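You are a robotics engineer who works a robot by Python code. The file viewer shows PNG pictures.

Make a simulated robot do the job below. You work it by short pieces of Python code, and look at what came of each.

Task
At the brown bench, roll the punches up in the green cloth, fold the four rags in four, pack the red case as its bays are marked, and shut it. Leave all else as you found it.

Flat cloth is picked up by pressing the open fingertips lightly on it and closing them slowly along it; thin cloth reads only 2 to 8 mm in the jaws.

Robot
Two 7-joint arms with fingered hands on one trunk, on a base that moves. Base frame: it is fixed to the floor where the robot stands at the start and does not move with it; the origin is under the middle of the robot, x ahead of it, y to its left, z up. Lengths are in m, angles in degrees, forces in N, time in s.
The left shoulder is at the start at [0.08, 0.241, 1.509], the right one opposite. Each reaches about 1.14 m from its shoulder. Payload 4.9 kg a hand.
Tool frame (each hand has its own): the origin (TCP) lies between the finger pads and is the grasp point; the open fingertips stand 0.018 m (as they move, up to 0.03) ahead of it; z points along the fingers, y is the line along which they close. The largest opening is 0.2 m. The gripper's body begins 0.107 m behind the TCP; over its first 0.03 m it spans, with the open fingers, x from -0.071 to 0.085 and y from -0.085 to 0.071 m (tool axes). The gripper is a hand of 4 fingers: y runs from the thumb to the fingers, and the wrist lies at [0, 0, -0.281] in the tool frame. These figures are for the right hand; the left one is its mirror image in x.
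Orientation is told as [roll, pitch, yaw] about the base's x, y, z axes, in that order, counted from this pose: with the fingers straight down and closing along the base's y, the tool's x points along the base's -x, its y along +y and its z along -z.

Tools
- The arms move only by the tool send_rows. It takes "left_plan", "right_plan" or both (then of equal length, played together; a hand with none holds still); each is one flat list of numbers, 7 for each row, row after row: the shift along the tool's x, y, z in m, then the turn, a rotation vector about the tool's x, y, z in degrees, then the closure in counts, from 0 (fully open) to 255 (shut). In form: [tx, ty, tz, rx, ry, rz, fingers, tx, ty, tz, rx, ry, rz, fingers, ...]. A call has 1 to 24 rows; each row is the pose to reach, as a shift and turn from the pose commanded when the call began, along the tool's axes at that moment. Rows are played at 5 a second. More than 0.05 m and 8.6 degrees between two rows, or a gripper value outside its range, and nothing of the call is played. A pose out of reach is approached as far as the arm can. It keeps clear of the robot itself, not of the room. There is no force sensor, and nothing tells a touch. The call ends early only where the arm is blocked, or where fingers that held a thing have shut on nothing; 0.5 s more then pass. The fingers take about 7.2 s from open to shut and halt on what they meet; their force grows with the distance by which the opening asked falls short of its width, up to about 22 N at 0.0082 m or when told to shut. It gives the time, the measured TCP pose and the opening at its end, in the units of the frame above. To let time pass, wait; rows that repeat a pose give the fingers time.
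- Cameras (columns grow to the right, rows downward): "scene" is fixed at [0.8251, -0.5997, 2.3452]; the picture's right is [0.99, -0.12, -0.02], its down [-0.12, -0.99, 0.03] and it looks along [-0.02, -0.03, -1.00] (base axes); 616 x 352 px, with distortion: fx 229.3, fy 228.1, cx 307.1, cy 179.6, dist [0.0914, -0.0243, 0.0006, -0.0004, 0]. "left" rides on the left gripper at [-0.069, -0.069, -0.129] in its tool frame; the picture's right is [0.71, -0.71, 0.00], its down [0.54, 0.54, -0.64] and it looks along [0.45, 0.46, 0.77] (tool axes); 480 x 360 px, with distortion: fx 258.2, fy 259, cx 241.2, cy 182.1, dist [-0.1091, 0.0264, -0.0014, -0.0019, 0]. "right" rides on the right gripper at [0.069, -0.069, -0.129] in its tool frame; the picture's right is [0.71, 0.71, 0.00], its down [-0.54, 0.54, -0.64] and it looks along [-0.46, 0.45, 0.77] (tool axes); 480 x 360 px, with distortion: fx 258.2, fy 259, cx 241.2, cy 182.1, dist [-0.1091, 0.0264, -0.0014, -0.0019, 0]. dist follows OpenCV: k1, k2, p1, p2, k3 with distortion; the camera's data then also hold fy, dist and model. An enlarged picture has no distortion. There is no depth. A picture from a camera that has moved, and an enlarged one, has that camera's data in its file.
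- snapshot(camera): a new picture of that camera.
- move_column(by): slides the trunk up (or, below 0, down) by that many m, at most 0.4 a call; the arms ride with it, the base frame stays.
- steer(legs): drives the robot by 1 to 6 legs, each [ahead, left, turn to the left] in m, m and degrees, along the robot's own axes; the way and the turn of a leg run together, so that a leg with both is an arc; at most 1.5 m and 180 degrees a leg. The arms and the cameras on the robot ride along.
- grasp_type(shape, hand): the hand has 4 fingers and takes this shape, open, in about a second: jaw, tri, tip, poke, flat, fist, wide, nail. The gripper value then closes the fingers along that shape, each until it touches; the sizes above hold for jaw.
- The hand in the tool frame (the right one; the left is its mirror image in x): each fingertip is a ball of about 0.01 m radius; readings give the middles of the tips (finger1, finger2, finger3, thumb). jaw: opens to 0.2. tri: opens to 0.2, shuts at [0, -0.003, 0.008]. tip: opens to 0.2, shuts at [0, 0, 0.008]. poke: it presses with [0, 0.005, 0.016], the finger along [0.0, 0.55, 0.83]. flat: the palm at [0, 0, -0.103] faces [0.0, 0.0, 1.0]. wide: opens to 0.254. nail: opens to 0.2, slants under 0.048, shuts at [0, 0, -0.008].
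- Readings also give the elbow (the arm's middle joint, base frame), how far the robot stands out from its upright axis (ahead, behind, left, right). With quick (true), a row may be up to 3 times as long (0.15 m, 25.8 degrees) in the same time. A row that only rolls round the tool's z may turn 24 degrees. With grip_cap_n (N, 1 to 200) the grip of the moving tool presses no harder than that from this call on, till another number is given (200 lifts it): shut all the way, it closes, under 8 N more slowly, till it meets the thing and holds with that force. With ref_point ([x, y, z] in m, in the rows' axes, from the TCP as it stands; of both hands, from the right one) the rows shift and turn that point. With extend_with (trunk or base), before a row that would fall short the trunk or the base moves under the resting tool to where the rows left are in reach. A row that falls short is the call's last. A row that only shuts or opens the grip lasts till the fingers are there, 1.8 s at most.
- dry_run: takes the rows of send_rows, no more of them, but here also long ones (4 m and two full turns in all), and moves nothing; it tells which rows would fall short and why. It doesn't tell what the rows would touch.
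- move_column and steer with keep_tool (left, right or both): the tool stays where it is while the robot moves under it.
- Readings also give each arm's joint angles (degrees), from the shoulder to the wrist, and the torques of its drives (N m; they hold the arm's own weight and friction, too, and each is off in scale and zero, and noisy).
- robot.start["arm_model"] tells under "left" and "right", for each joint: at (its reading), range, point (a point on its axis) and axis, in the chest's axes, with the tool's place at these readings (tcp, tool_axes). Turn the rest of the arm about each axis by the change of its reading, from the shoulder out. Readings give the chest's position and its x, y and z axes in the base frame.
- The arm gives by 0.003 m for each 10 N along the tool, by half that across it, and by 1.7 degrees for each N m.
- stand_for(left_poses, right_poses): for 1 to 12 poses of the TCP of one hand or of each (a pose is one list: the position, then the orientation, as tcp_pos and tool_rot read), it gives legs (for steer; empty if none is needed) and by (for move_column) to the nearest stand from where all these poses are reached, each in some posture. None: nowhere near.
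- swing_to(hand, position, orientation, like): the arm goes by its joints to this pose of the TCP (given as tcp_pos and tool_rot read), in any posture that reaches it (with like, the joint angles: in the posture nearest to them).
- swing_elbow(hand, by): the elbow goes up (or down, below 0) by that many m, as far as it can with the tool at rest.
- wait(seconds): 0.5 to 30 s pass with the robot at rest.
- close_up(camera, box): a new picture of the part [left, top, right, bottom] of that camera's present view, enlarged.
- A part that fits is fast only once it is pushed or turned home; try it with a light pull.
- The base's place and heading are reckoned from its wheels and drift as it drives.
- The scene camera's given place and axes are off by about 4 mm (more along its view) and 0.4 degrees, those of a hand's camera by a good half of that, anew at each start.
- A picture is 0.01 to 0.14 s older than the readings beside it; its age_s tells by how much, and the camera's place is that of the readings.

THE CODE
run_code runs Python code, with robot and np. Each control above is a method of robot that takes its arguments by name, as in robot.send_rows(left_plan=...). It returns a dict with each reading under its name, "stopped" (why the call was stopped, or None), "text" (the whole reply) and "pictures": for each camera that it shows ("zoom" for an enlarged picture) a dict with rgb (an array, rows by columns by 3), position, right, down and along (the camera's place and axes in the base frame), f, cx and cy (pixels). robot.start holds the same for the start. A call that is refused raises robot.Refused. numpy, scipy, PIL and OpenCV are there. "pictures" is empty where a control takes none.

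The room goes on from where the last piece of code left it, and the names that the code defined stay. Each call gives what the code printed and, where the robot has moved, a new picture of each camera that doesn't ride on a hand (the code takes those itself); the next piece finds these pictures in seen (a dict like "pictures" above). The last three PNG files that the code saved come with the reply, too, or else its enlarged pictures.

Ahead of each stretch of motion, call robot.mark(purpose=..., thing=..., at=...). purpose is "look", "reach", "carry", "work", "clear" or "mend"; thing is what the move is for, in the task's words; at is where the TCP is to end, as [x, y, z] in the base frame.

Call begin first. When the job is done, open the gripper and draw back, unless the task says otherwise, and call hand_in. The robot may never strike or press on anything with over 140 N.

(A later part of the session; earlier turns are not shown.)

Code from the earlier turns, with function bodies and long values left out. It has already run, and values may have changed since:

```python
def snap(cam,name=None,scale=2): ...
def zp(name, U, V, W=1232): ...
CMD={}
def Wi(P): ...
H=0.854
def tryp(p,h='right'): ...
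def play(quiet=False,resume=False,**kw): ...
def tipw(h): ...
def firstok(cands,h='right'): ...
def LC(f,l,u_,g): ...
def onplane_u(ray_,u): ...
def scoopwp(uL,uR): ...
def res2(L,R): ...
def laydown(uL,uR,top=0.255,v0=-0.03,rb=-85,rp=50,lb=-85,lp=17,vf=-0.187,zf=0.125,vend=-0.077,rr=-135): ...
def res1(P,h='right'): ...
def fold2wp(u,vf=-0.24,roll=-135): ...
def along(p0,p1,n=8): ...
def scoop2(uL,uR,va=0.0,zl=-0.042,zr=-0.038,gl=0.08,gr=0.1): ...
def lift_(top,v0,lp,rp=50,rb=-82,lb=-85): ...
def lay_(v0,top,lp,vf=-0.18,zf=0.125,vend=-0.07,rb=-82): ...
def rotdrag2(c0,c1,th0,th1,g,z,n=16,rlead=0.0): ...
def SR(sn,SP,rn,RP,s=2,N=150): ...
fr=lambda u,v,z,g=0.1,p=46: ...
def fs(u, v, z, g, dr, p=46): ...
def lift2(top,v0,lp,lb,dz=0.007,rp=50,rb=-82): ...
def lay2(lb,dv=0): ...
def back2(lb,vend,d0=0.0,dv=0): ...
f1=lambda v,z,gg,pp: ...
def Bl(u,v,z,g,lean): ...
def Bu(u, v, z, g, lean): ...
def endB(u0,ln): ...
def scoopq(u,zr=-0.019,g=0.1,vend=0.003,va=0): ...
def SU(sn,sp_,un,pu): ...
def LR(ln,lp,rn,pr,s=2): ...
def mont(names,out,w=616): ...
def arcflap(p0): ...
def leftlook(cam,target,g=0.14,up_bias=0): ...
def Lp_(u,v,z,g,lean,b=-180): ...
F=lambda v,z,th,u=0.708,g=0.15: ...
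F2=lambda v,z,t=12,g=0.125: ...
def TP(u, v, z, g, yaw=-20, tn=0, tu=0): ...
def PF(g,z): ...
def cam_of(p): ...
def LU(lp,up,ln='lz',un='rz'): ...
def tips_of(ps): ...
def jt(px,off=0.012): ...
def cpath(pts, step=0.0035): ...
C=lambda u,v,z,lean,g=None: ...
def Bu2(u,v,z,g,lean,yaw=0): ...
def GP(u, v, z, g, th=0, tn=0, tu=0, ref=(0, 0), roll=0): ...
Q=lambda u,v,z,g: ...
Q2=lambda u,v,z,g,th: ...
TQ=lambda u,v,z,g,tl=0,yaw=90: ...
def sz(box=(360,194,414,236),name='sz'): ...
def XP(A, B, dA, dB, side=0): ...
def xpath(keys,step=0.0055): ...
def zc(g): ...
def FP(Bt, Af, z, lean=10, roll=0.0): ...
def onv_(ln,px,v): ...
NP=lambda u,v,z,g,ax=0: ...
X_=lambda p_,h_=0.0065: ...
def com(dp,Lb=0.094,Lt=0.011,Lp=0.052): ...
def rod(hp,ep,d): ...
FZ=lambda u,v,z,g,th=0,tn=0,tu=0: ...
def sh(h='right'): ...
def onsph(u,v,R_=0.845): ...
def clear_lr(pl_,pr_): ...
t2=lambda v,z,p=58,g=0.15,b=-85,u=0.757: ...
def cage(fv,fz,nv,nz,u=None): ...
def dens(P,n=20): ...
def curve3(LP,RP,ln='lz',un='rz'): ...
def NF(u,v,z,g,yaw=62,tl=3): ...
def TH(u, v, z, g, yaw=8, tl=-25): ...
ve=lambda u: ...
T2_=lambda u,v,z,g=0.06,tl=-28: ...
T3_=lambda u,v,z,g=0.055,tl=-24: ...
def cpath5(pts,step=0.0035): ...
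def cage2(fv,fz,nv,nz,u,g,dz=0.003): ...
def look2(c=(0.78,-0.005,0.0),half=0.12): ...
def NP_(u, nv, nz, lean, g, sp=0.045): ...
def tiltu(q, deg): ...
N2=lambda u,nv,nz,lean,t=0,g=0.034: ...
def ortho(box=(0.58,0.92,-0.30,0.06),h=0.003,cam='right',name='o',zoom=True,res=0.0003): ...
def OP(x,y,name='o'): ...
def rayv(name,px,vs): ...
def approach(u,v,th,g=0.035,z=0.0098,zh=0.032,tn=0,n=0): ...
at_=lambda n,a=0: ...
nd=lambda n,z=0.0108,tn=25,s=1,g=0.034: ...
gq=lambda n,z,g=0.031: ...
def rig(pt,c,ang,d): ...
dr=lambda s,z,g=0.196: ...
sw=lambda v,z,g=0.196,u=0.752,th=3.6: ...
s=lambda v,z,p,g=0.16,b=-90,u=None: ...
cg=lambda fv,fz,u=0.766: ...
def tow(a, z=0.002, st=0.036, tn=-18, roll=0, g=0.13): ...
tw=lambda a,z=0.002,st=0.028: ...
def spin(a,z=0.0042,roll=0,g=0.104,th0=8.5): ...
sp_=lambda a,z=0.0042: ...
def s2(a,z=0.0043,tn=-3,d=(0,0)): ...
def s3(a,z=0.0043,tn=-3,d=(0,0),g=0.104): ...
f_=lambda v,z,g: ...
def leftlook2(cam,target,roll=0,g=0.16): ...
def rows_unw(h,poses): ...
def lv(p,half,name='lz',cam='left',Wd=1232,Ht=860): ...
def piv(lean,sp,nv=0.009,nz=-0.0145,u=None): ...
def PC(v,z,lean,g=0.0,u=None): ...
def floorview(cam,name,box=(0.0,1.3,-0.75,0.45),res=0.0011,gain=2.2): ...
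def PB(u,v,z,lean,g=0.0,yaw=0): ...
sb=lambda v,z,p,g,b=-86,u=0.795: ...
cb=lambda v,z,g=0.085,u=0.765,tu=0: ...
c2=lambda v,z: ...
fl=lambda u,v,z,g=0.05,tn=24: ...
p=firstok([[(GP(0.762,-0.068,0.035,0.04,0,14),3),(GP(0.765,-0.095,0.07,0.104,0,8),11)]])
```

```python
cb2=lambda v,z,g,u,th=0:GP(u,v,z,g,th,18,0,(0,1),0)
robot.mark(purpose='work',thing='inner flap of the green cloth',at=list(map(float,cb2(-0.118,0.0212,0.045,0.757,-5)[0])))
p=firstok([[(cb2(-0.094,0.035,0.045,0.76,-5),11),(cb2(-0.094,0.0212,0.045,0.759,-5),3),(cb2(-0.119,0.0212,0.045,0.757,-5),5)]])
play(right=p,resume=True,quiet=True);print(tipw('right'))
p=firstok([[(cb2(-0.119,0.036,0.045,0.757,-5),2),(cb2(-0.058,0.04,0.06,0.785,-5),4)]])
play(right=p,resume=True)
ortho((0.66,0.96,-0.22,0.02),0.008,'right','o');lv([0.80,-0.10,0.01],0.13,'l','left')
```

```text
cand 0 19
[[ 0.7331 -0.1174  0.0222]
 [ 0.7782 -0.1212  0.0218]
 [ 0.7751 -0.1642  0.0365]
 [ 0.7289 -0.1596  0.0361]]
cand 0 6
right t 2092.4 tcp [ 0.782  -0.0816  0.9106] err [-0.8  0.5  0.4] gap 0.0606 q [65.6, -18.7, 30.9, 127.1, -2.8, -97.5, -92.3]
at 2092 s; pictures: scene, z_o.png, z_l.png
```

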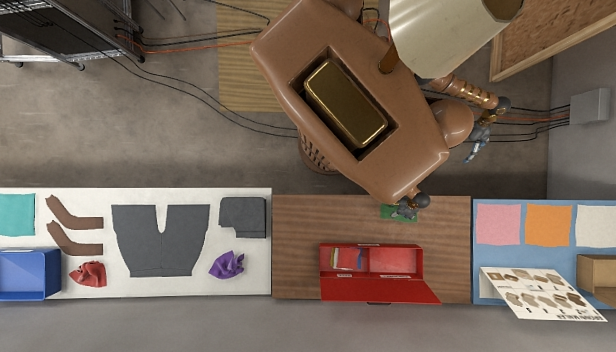

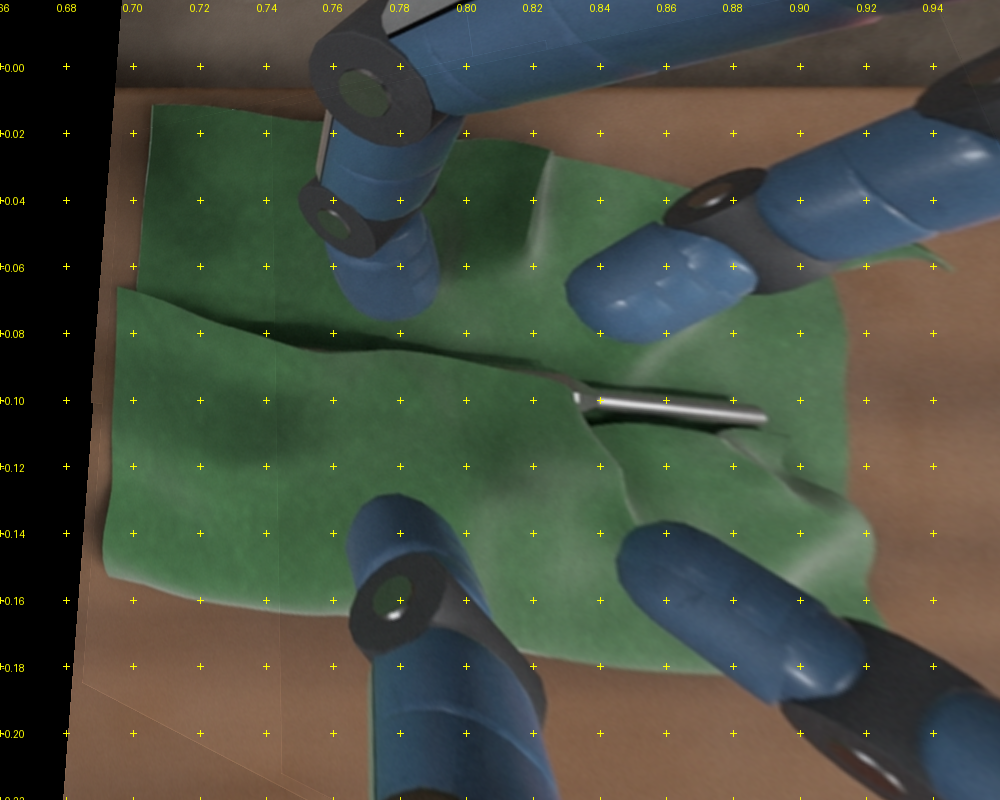

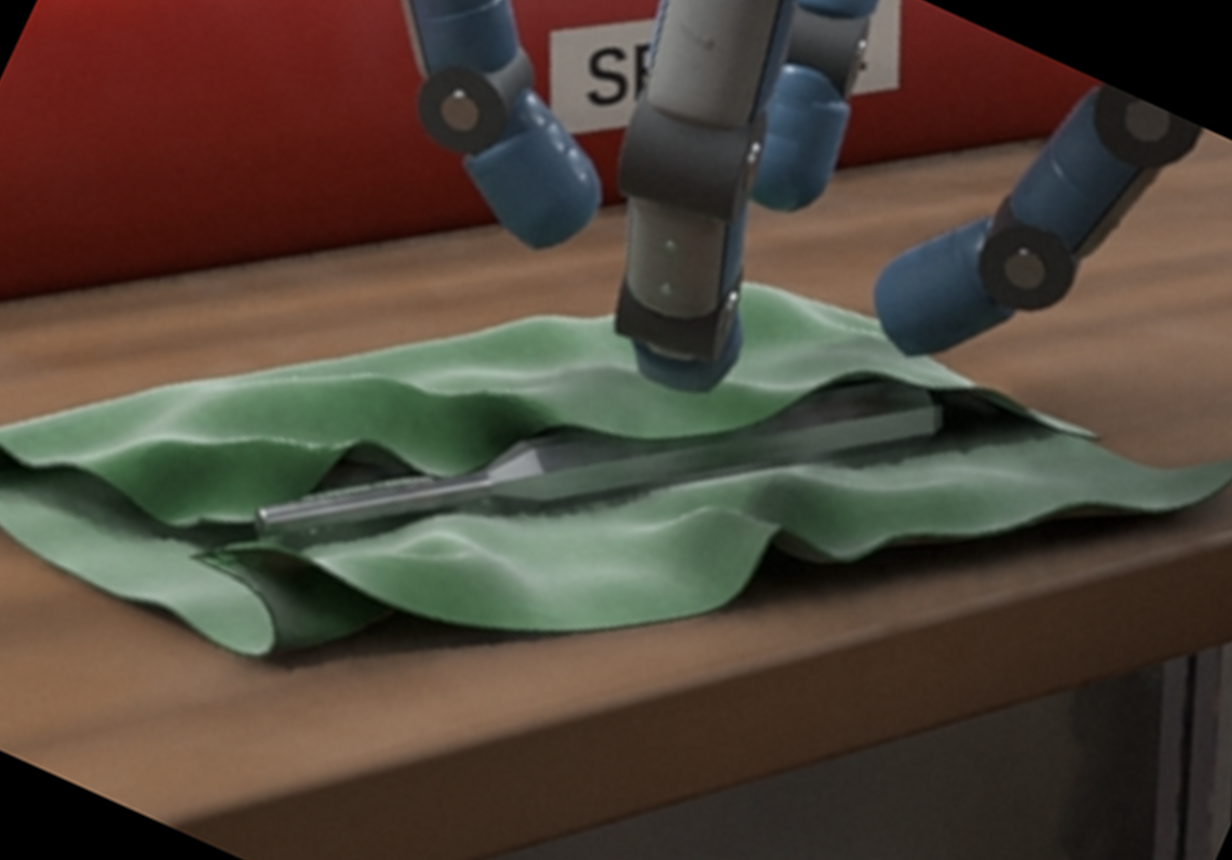

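```python
robot.mark(purpose='work',thing='punches in the green cloth',at=list(map(float,cb2(-0.1,0.0098,0.06,0.781,-5)[0])))
p=firstok([[(cb2(-0.068,0.02,0.06,0.784,-5),2),(cb2(-0.071,0.0098,0.06,0.784,-5),2),(cb2(-0.101,0.0098,0.06,0.781,-5),7)]])
play(right=p,resume=True,quiet=True);print(tipw('right'))
lv([0.80,-0.11,0.01],0.13,'l','left')
p=firstok([[(cb2(-0.094,0.018,0.06,0.782,-5),1),(cb2(-0.085,0.04,0.07,0.782,-5),2),(GP(0.775,-0.125,0.06,0.104,-5,4),6)]])
play(right=p,resume=True)
ortho((0.66,0.96,-0.22,0.02),0.008,'right','o');lv([0.80,-0.11,0.01],0.13,'l2','left')
```

```text
cand 0 11
[[ 0.7526 -0.0981  0.0092]
 [ 0.8083 -0.1026  0.0097]
 [ 0.8046 -0.1568  0.0266]
 [ 0.7471 -0.1515  0.0275]]
cand 0 9
right t 2097.2 tcp [ 0.7742 -0.1245  0.9221] err [-0.9  0.   0.1] gap 0.1035 q [68.2, -2.8, 44.3, 118.3, 0.7, -112.3, -109.6]
at 2097 s; pictures: scene, z_l.png, z_o.png, z_l2.png
```

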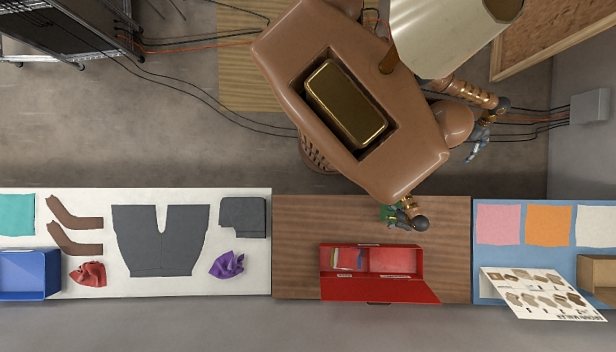

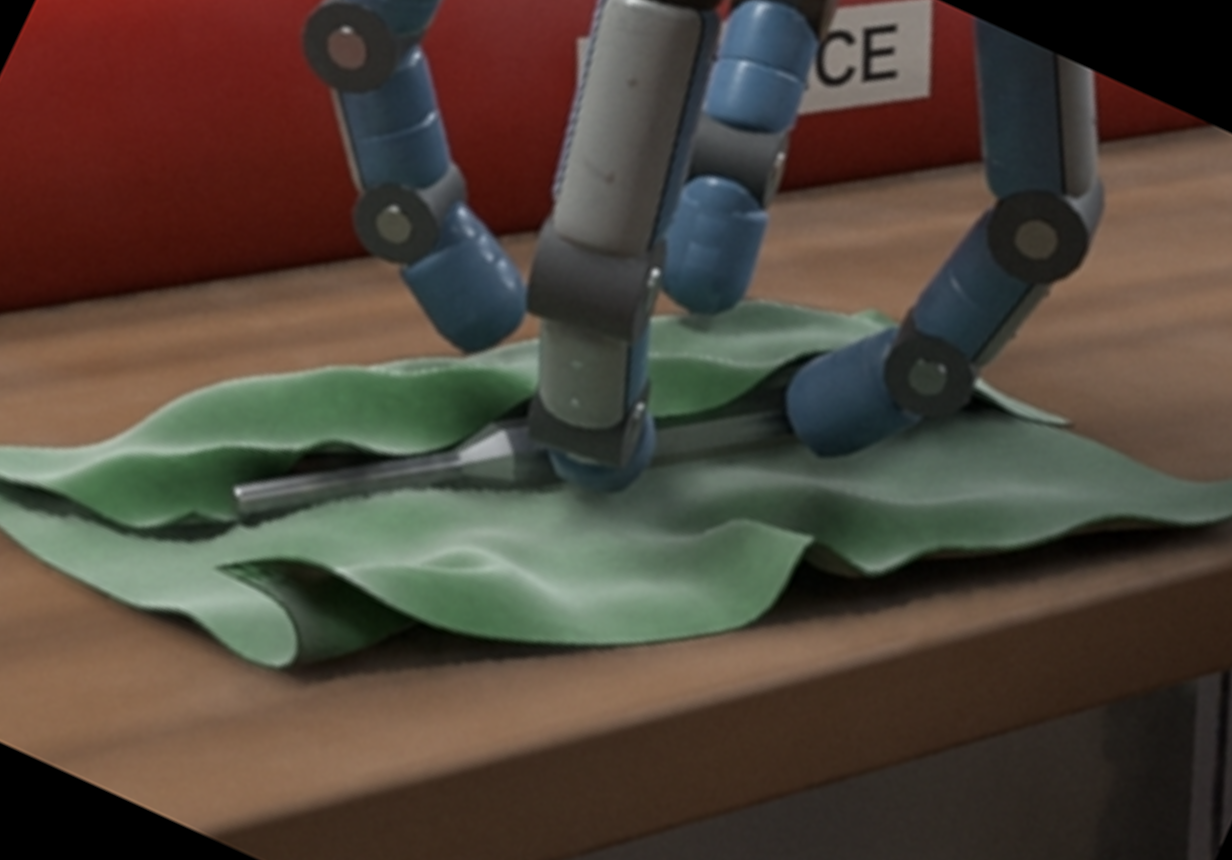

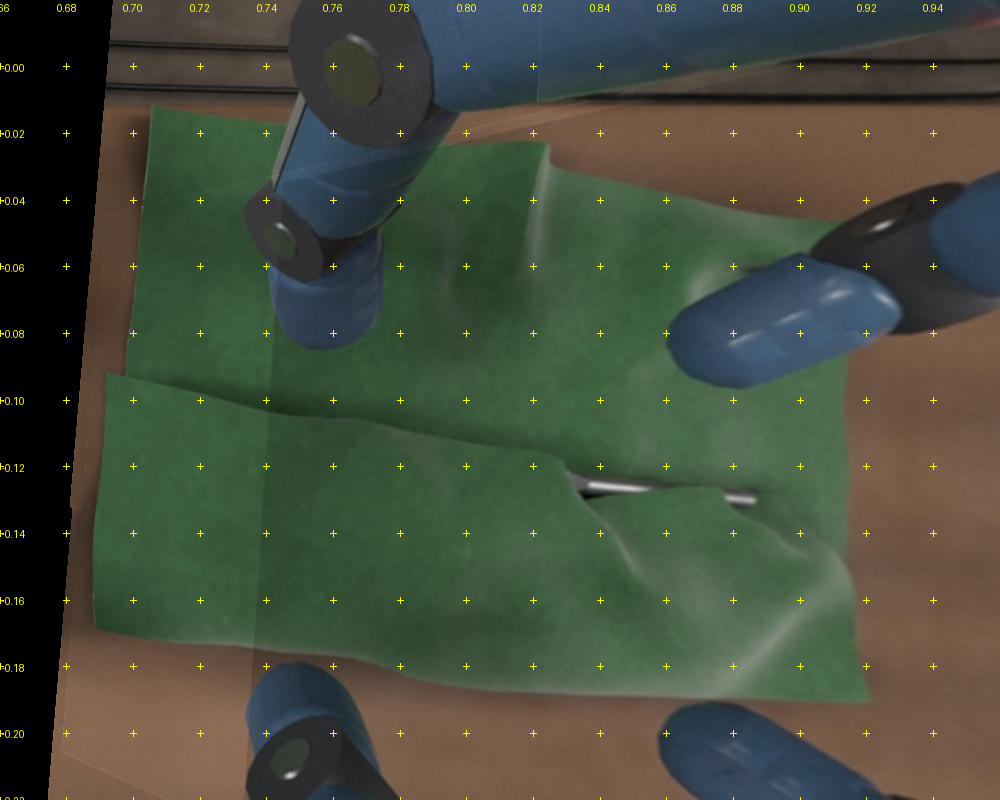

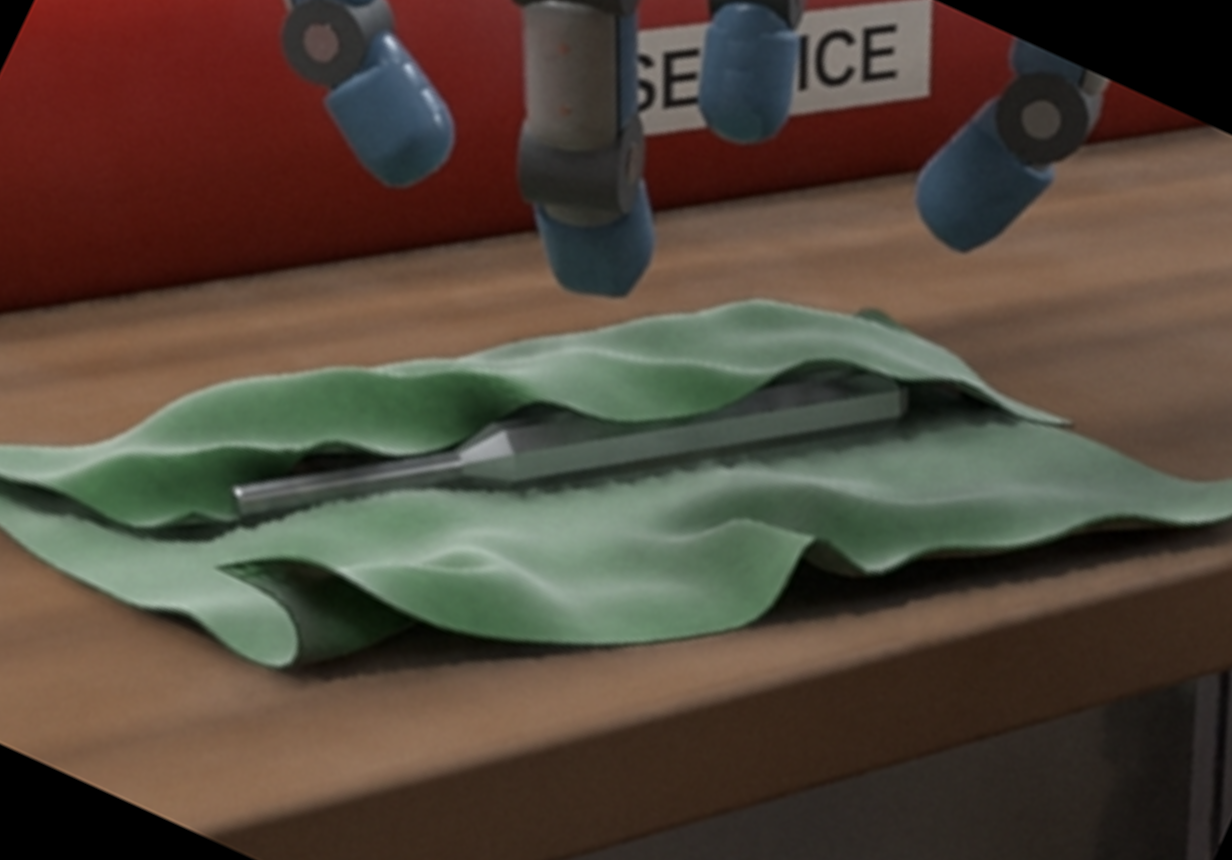

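```python
def tw2(f,z=0.003,g=0.104,tn=2.4):
    # by the front tips' middle; f: share of the way
    return GP(0.780,-0.0965+f*0.092,z,g,-5.3*(1-min(1,f*1.25)),tn,0,(0,1),0)
print(tips_of(tw2(0)).round(4),tips_of(tw2(1)).round(4))
robot.mark(purpose='work',thing='green cloth with the punches: to the bench edge',at=list(map(float,tw2(1)[0])))
p=firstok([[(tw2(0,0.03),2),(tw2(0,0.012),2),(tw2(0,0.003),2)]])
play(right=p,resume=True,grip_cap_n=12,quiet=True);print(tipw('right'))
p=[tw2(f) for f in np.linspace(0.06,0.54,9)]
if tryp(p):play(right=p,resume=True);print(tipw('right'))
ortho((0.66,0.96,-0.20,0.04),0.004,'right','o');lv([0.80,-0.06,0.01],0.14,'l','left')
```

```text
[[ 0.7367 -0.0925  0.003 ]
 [ 0.8233 -0.1005  0.003 ]
 [ 0.8153 -0.187   0.0066]
 [ 0.7287 -0.179   0.0066]] [[ 0.7365 -0.0045  0.003 ]
 [ 0.8235 -0.0045  0.003 ]
 [ 0.8235 -0.0914  0.0066]
 [ 0.7365 -0.0914  0.0066]]
cand 0 6
[[ 0.7356 -0.0918  0.0072]
 [ 0.8218 -0.101   0.0071]
 [ 0.8152 -0.1875  0.0098]
 [ 0.7282 -0.1787  0.0105]]
right t 2100.7 tcp [ 0.7783 -0.0919  0.8714] err [-0.6 -1.9  4.6] gap 0.1041 q [66.1, -8.8, 41.3, 115.4, 5.3, -106.7, -105.8]
[[ 0.7358 -0.047   0.0076]
 [ 0.8232 -0.0505  0.0076]
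 [ 0.8209 -0.1378  0.0106]
 [ 0.7324 -0.1343  0.0112]]
at 2101 s; pictures: scene, z_o.png, z_l.png
```

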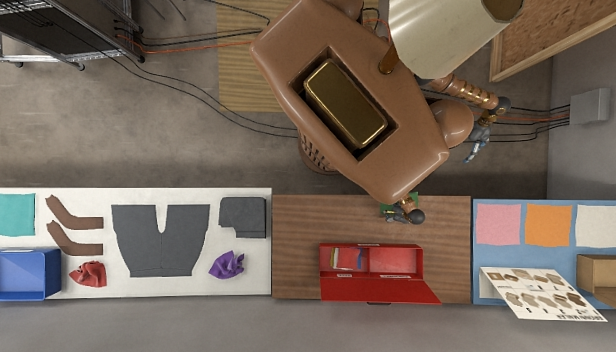

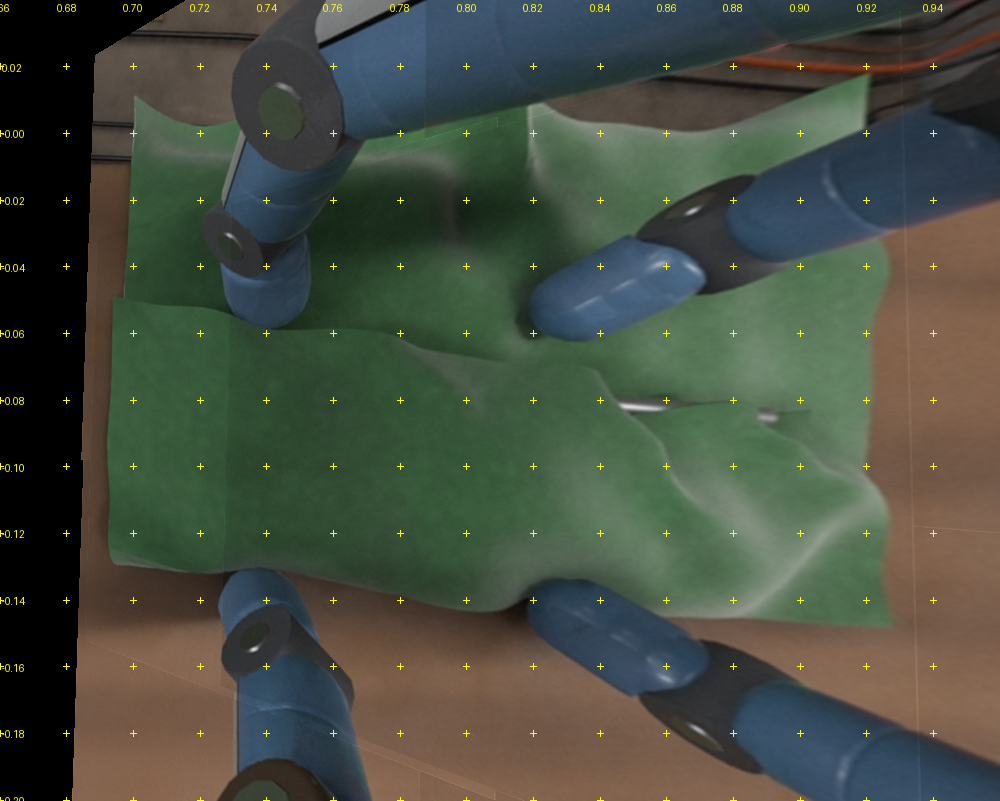

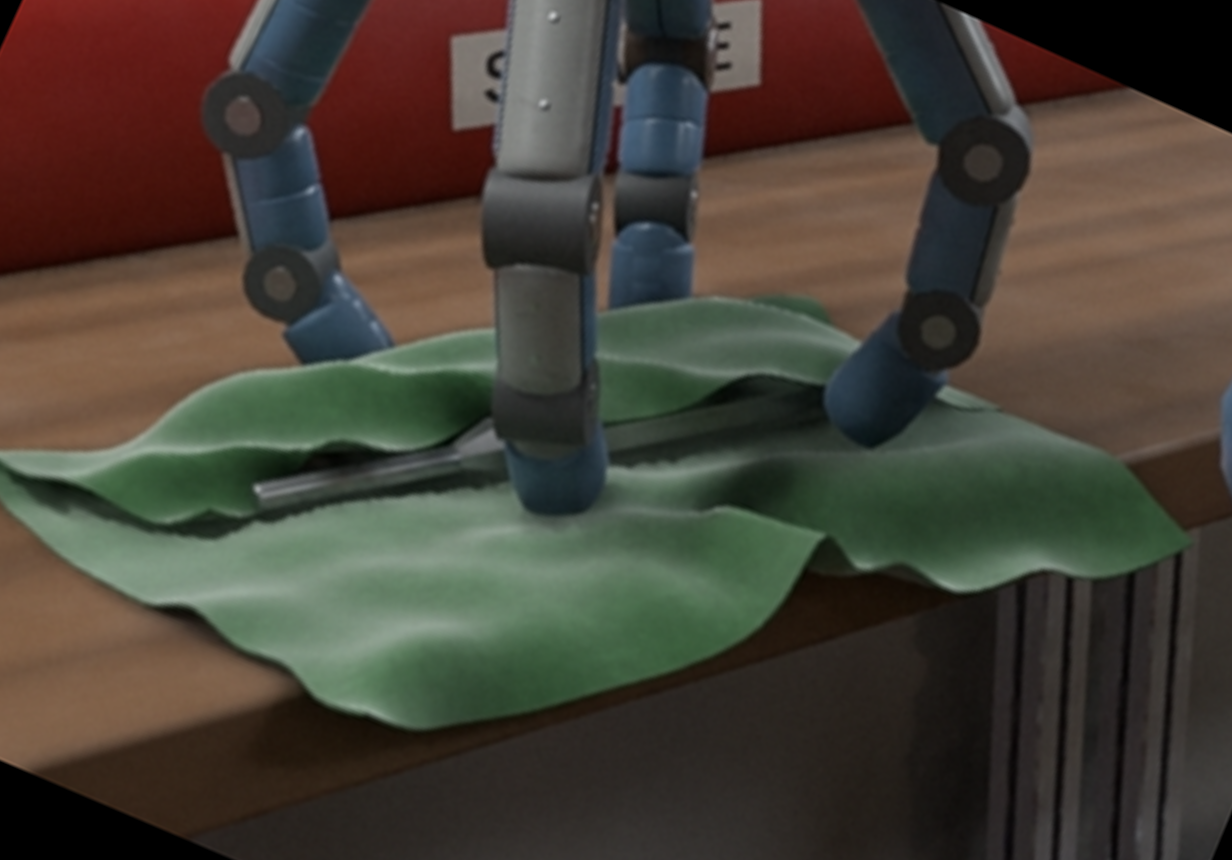

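```python
t3=lambda v,th,z=0.003,g=0.104,u=0.780:GP(u,v,z,g,th,2.4,0,(0,1),0)
p=[t3(v,th) for v,th in zip(np.linspace(-0.042,-0.005,9),np.linspace(-0.5,5,9))]
if tryp(p):play(right=p,resume=True);print(tipw('right'))
ortho((0.66,0.96,-0.16,0.06),0.006,'right','o');lv([0.80,-0.03,0.0],0.14,'l','left')
```

```text
right t 2103.3 tcp [ 0.7832 -0.05    0.8711] err [-0.8 -1.9  4.3] gap 0.1044 q [66.4, -14.5, 35.4, 119.8, 7.8, -105.8, -105.9]
[[ 0.7356 -0.0104  0.0074]
 [ 0.8242 -0.0019  0.0073]
 [ 0.831  -0.0904  0.0102]
 [ 0.7428 -0.0975  0.0109]]
at 2105 s; pictures: scene, z_o.png, z_l.png
```

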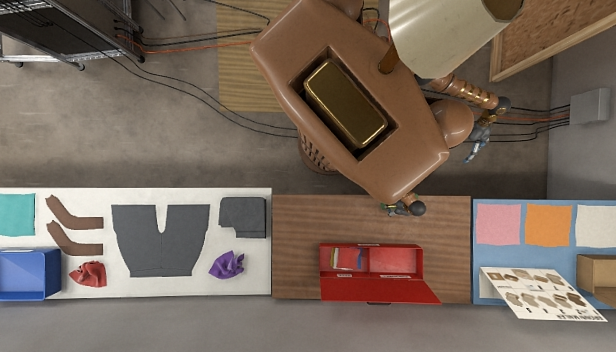

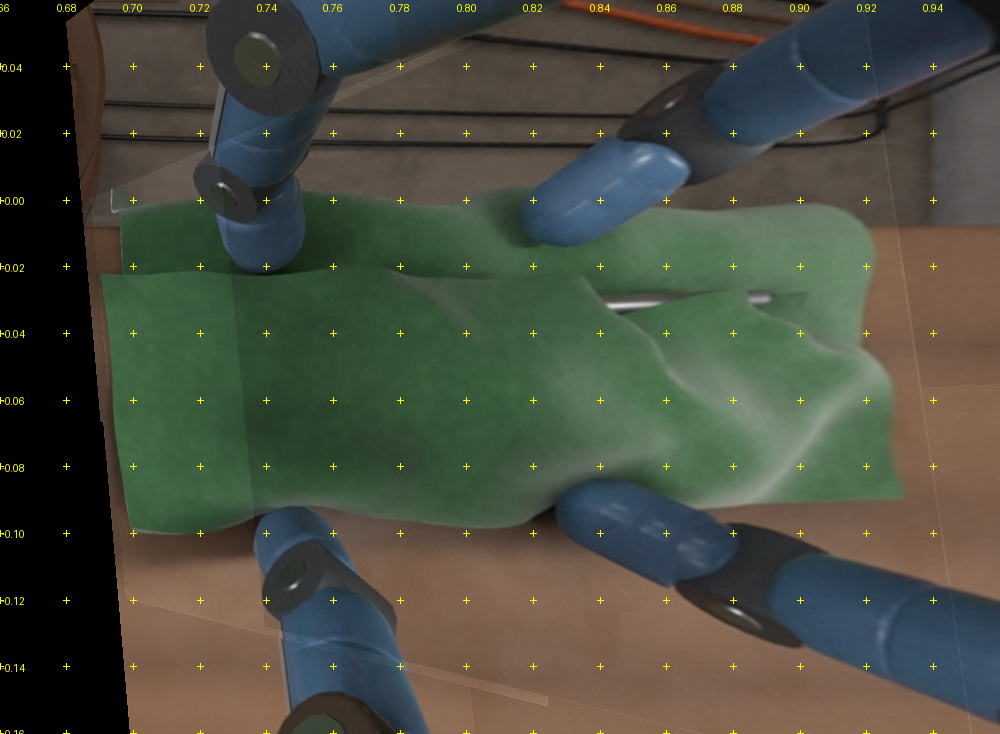

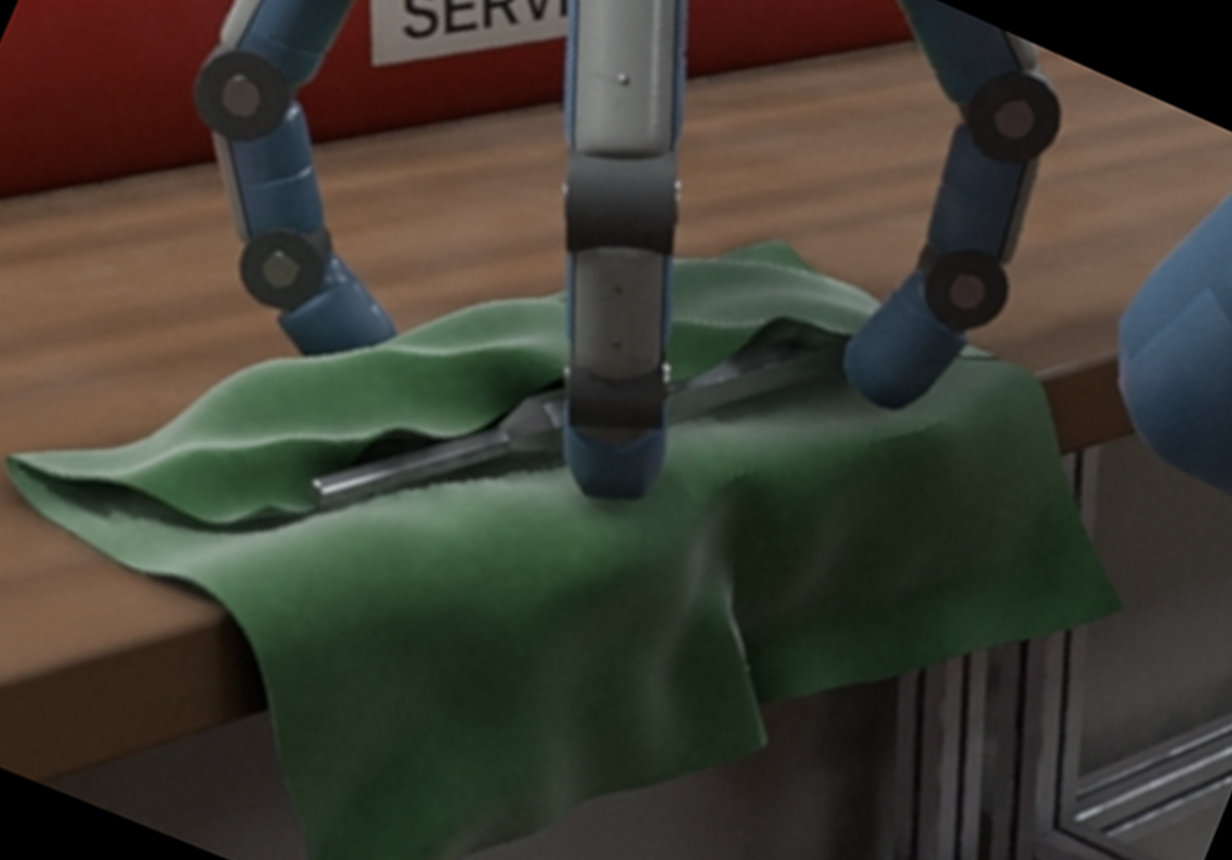

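```python
p=[t3(v,th,z) for v,th,z in [(-0.002,3,0.003),(0.001,1.5,0.003),(0.0035,0.5,0.0025),(0.006,0,0.002)]]
if tryp(p):play(right=p,resume=True);print(tipw('right'))
ortho((0.66,0.96,-0.14,0.06),0.006,'right','o');lv([0.80,-0.03,-0.01],0.15,'l','left')
```

```text
right t 2106.5 tcp [ 0.7804 -0.0382  0.8699] err [ 0.3 -1.1  4.1] gap 0.1047 q [67.3, -16.4, 33.5, 121.2, 8.5, -104.9, -99.7]
[[ 0.7356  0.0086  0.0044]
 [ 0.823   0.0021  0.0071]
 [ 0.8242 -0.0822  0.0098]
 [ 0.7362 -0.0823  0.0096]]
at 2109 s; pictures: scene, z_o.png, z_l.png
```

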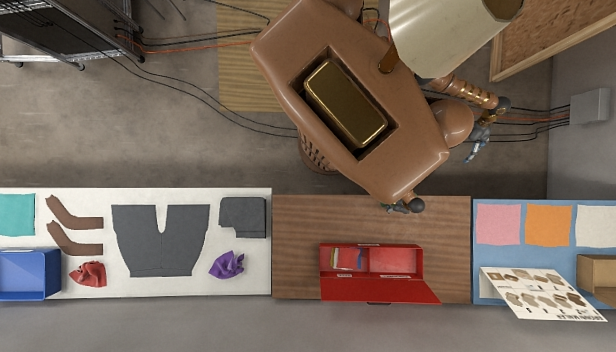

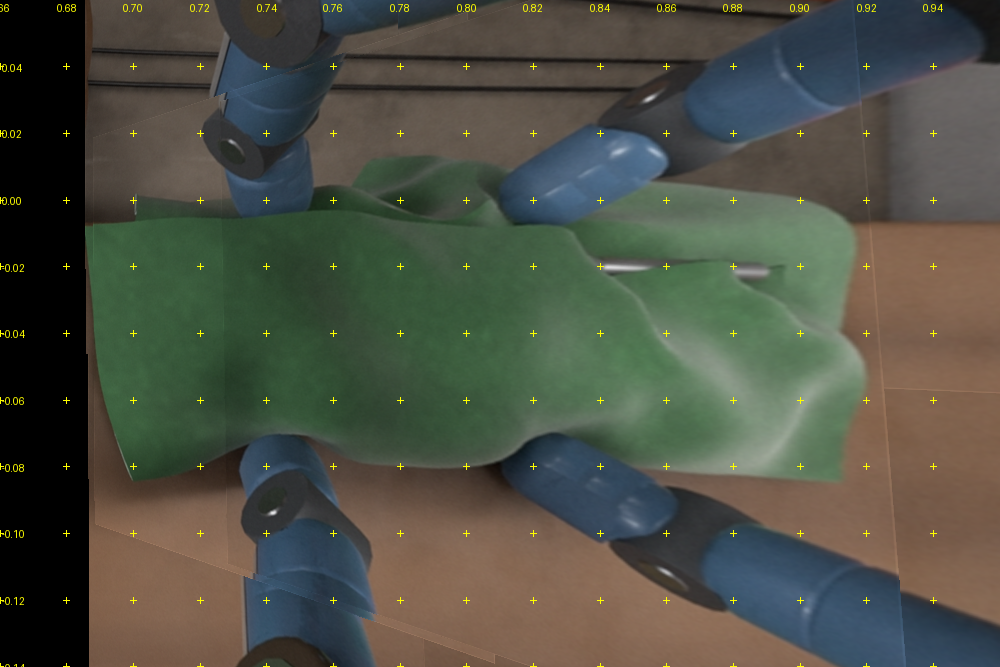

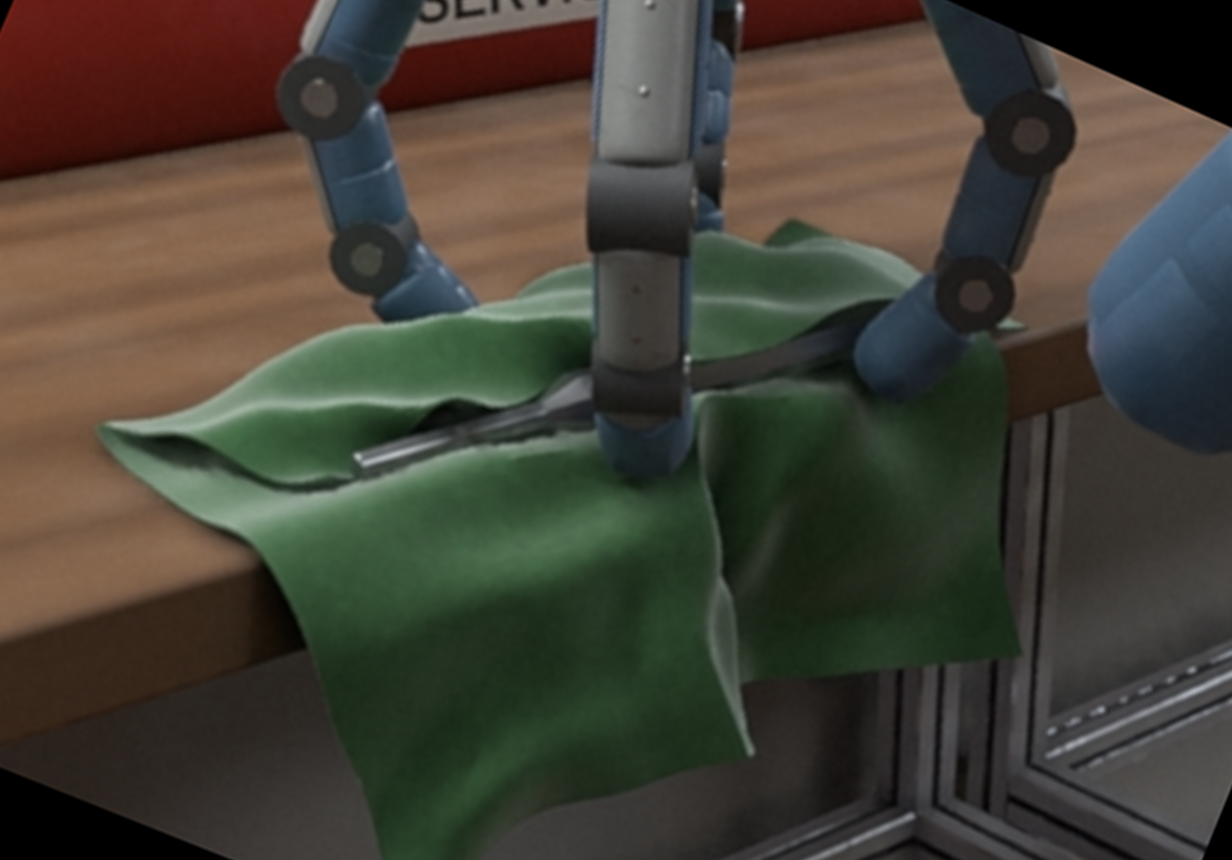

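```python
for px in [(1018,655),(900,668),(745,682),(752,755),(600,800),(480,850)]:print(px,rayv('l',px,[0.0,0.01]))
U0=0.805;gg=0.17
wp=[(t3(0.006,0,0.012),2),(t3(0.007,0,0.035,0.108),2),GP(0.79,0.01,0.075,0.125,0,14),(s(0.11,0.0,56,0.155),7),(s(0.11,-0.05,36,gg),4),(s(0.075,-0.095,18,gg),4)]
p=firstok([wp]);print(clear_lr(CMD['left'],p))
print(np.array([tips_of(q)[[0,2]][:,1:].ravel() for q in p]).round(3))
```

```text
(1018, 655) [[0.682, 0.0, -0.095], [0.694, 0.01, -0.088]]
(900, 668) [[0.728, 0.0, -0.085], [0.739, 0.01, -0.078]]
(745, 682) [[0.783, 0.0, -0.072], [0.793, 0.01, -0.065]]
(752, 755) [[0.78, 0.0, -0.093], [0.79, 0.01, -0.086]]
(600, 800) [[0.83, 0.0, -0.089], [0.838, 0.01, -0.082]]
(480, 850) [[0.865, -0.0, -0.089], [0.872, 0.01, -0.082]]
cand 0 21
0.11506072727335345
[[ 0.006  0.007 -0.081  0.011]
 [ 0.006  0.012 -0.081  0.016]
 [ 0.007  0.023 -0.082  0.027]
 [ 0.007  0.035 -0.083  0.039]
 [ 0.033  0.049 -0.061  0.063]
 [ 0.059  0.063 -0.039  0.087]
 [ 0.067  0.054 -0.033  0.084]
 [ 0.075  0.045 -0.027  0.082]
 [ 0.082  0.036 -0.02   0.079]
 [ 0.089  0.027 -0.014  0.076]
 [ 0.096  0.018 -0.007  0.074]
 [ 0.103  0.009  0.001  0.071]
 [ 0.11   0.     0.008  0.069]
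 [ 0.111 -0.013  0.013  0.066]
 [ 0.111 -0.025  0.019  0.064]
 [ 0.111 -0.038  0.025  0.061]
 [ 0.11  -0.05   0.031  0.058]
 [ 0.101 -0.062  0.032  0.052]
 [ 0.093 -0.073  0.032  0.046]
 [ 0.084 -0.084  0.033  0.039]
 [ 0.075 -0.095  0.034  0.032]]
at 2109 s; pictures: scene
```

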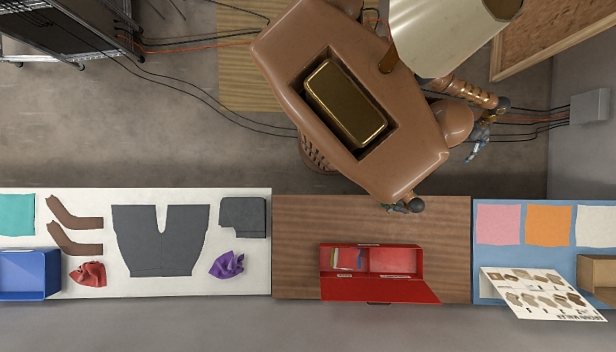

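```python
gg=0.18
robot.mark(purpose='reach',thing='hanging flap of the green cloth',at=list(map(float,s(0.025,-0.106,12,gg)[0])))
wp=[(t3(0.006,0,0.012),2),(t3(0.007,0,0.035,0.108),2),GP(0.79,0.01,0.075,0.125,0,14),(s(0.11,0.0,56,0.16),7),(s(0.105,-0.055,36,gg),4),(s(0.07,-0.098,18,gg),4),(s(0.028,-0.106,12,gg),3)]
p=firstok([wp]);print(clear_lr(CMD['left'],p))
play(right=p,resume=True);print(tipw('right'))
lv([0.80,-0.0,-0.04],0.17,'l','left');lv([0.80,0.0,-0.04],0.15,'r','right')
```

```text
cand 0 24
0.11556790582895601
right t 2114.0 tcp [0.8046 0.021  0.8192] err [-0.4 -0.1  0.7] gap 0.1776 q [71.9, -31.5, -10.8, 93.6, -93.4, -69.3, -19.9]
[[ 0.7334  0.0277 -0.1048]
 [ 0.874   0.0281 -0.1062]
 [ 0.874  -0.0008  0.0319]
 [ 0.7339 -0.0006  0.0334]]
at 2114 s; pictures: scene, z_l.png, z_r.png
```

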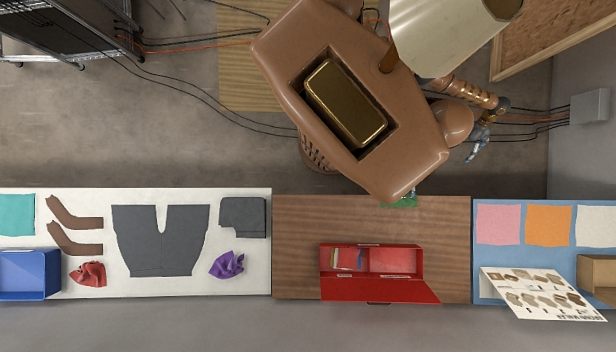

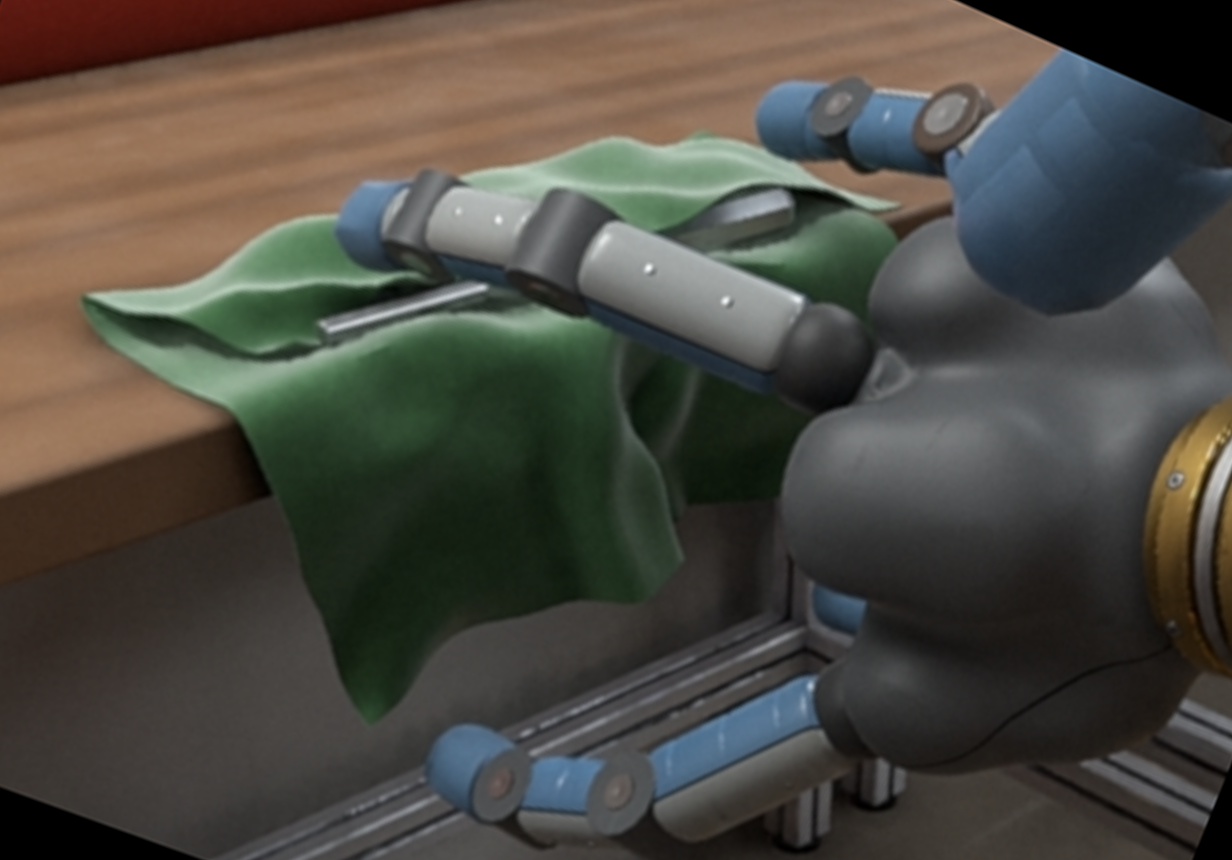

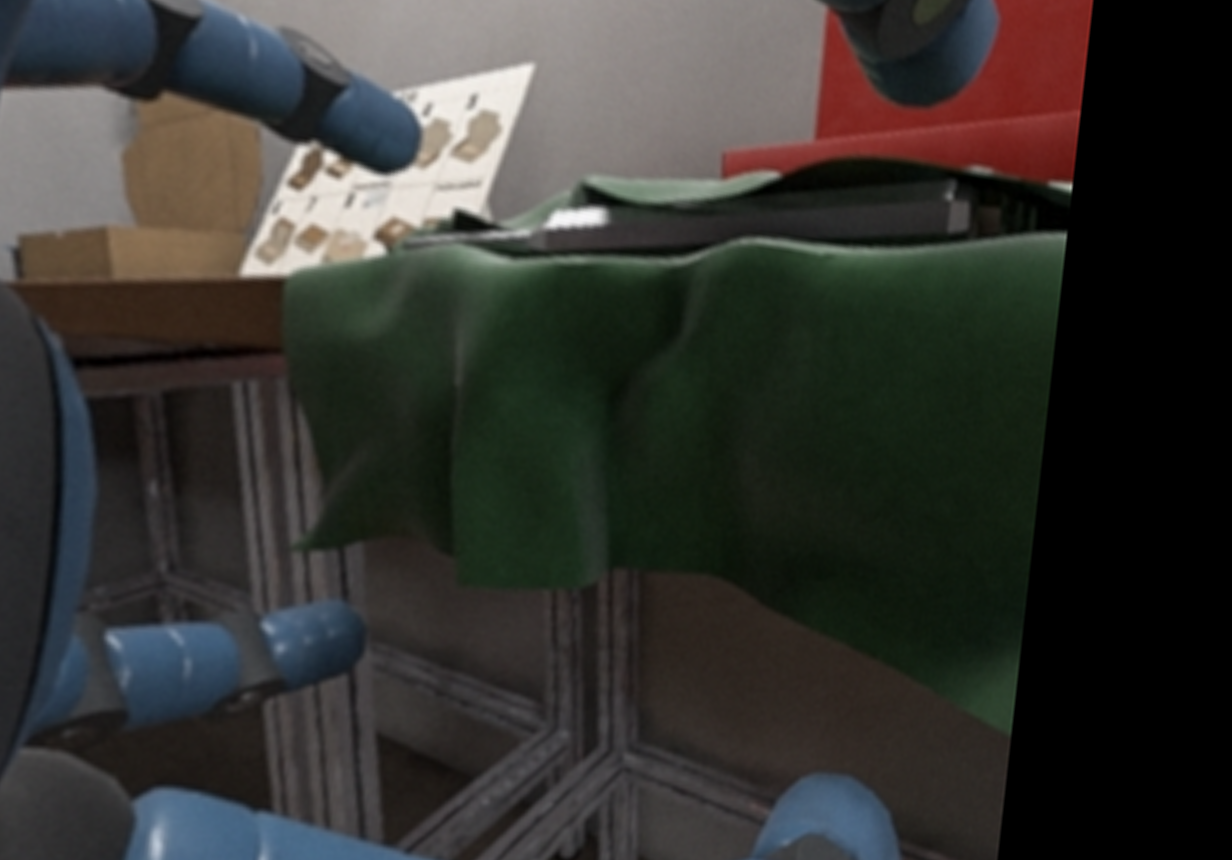

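```python
def tri2(a,pa,b,pb):
    o1,d1=zp(a,*pa);o2,d2=zp(b,*pb);t=np.linalg.lstsq(np.c_[d1,-d2],o2-o1,rcond=None)[0];A=o1+d1*t[0];B=o2+d2*t[1]
    return (Wi((A+B)/2)-[0,0,H]).round(4),round(float(np.linalg.norm(A-B)),4)
print(tri2('l',(372,722),'r',(296,546)),tri2('l',(645,602),'r',(461,585)),tri2('l',(682,560),'r',(600,580)),tri2('l',(470,628),'r',(400,537)),tri2('l',(794,212),'r',(967,215)))
for px in [(720,575),(850,640),(1010,730)]:print(px,rayv('r',px,[-0.005,0.005,0.015]))
```

```text
(array([ 0.9006,  0.0223, -0.0825]), 0.0008) (array([ 0.82  ,  0.0343, -0.0727]), 0.0004) (array([ 0.7931,  0.0191, -0.0728]), 0.0045) (array([ 0.8628,  0.0142, -0.0741]), 0.0012) (array([ 0.7267, -0.0051,  0.0064]), 0.0008)
(720, 575) [[0.774, -0.005, -0.073], [0.769, 0.005, -0.069], [0.765, 0.015, -0.065]]
(850, 640) [[0.743, -0.005, -0.082], [0.74, 0.005, -0.077], [0.738, 0.015, -0.072]]
(1010, 730) [[0.711, -0.005, -0.092], [0.711, 0.005, -0.087], [0.71, 0.015, -0.081]]
at 2114 s; pictures: none, as the robot has not moved
```

```python
robot.mark(purpose='work',thing='green cloth: roll the flap over the punches',at=list(map(float,s(-0.022,0.047,17,gg)[0])))
wp=[(s(-0.013,-0.102,12,gg),4),(s(-0.013,-0.056,12,gg),4),(s(-0.002,-0.049,12,gg),1),(s(0.011,-0.044,12,gg),2),(s(0.013,-0.016,12,gg),3)]
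p=firstok([wp]);print(clear_lr(CMD['left'],p))
play(right=p,resume=True);print(tipw('right'))
lv([0.80,0.0,-0.01],0.16,'l','left');snap('right','r')
```

```text
cand 0 14
0.12021423469421777
right t 2117.1 tcp [0.8044 0.0065 0.9091] err [-0.6  0.4  0.6] gap 0.1776 q [72.8, -36.5, -9.7, 109.8, -89.5, -66.9, -32.3]
[[ 0.7333  0.0134 -0.0149]
 [ 0.8738  0.0139 -0.0162]
 [ 0.8737 -0.0156  0.1218]
 [ 0.7336 -0.0154  0.1231]]
at 2117 s; pictures: scene, z_l.png, s_r.png
```

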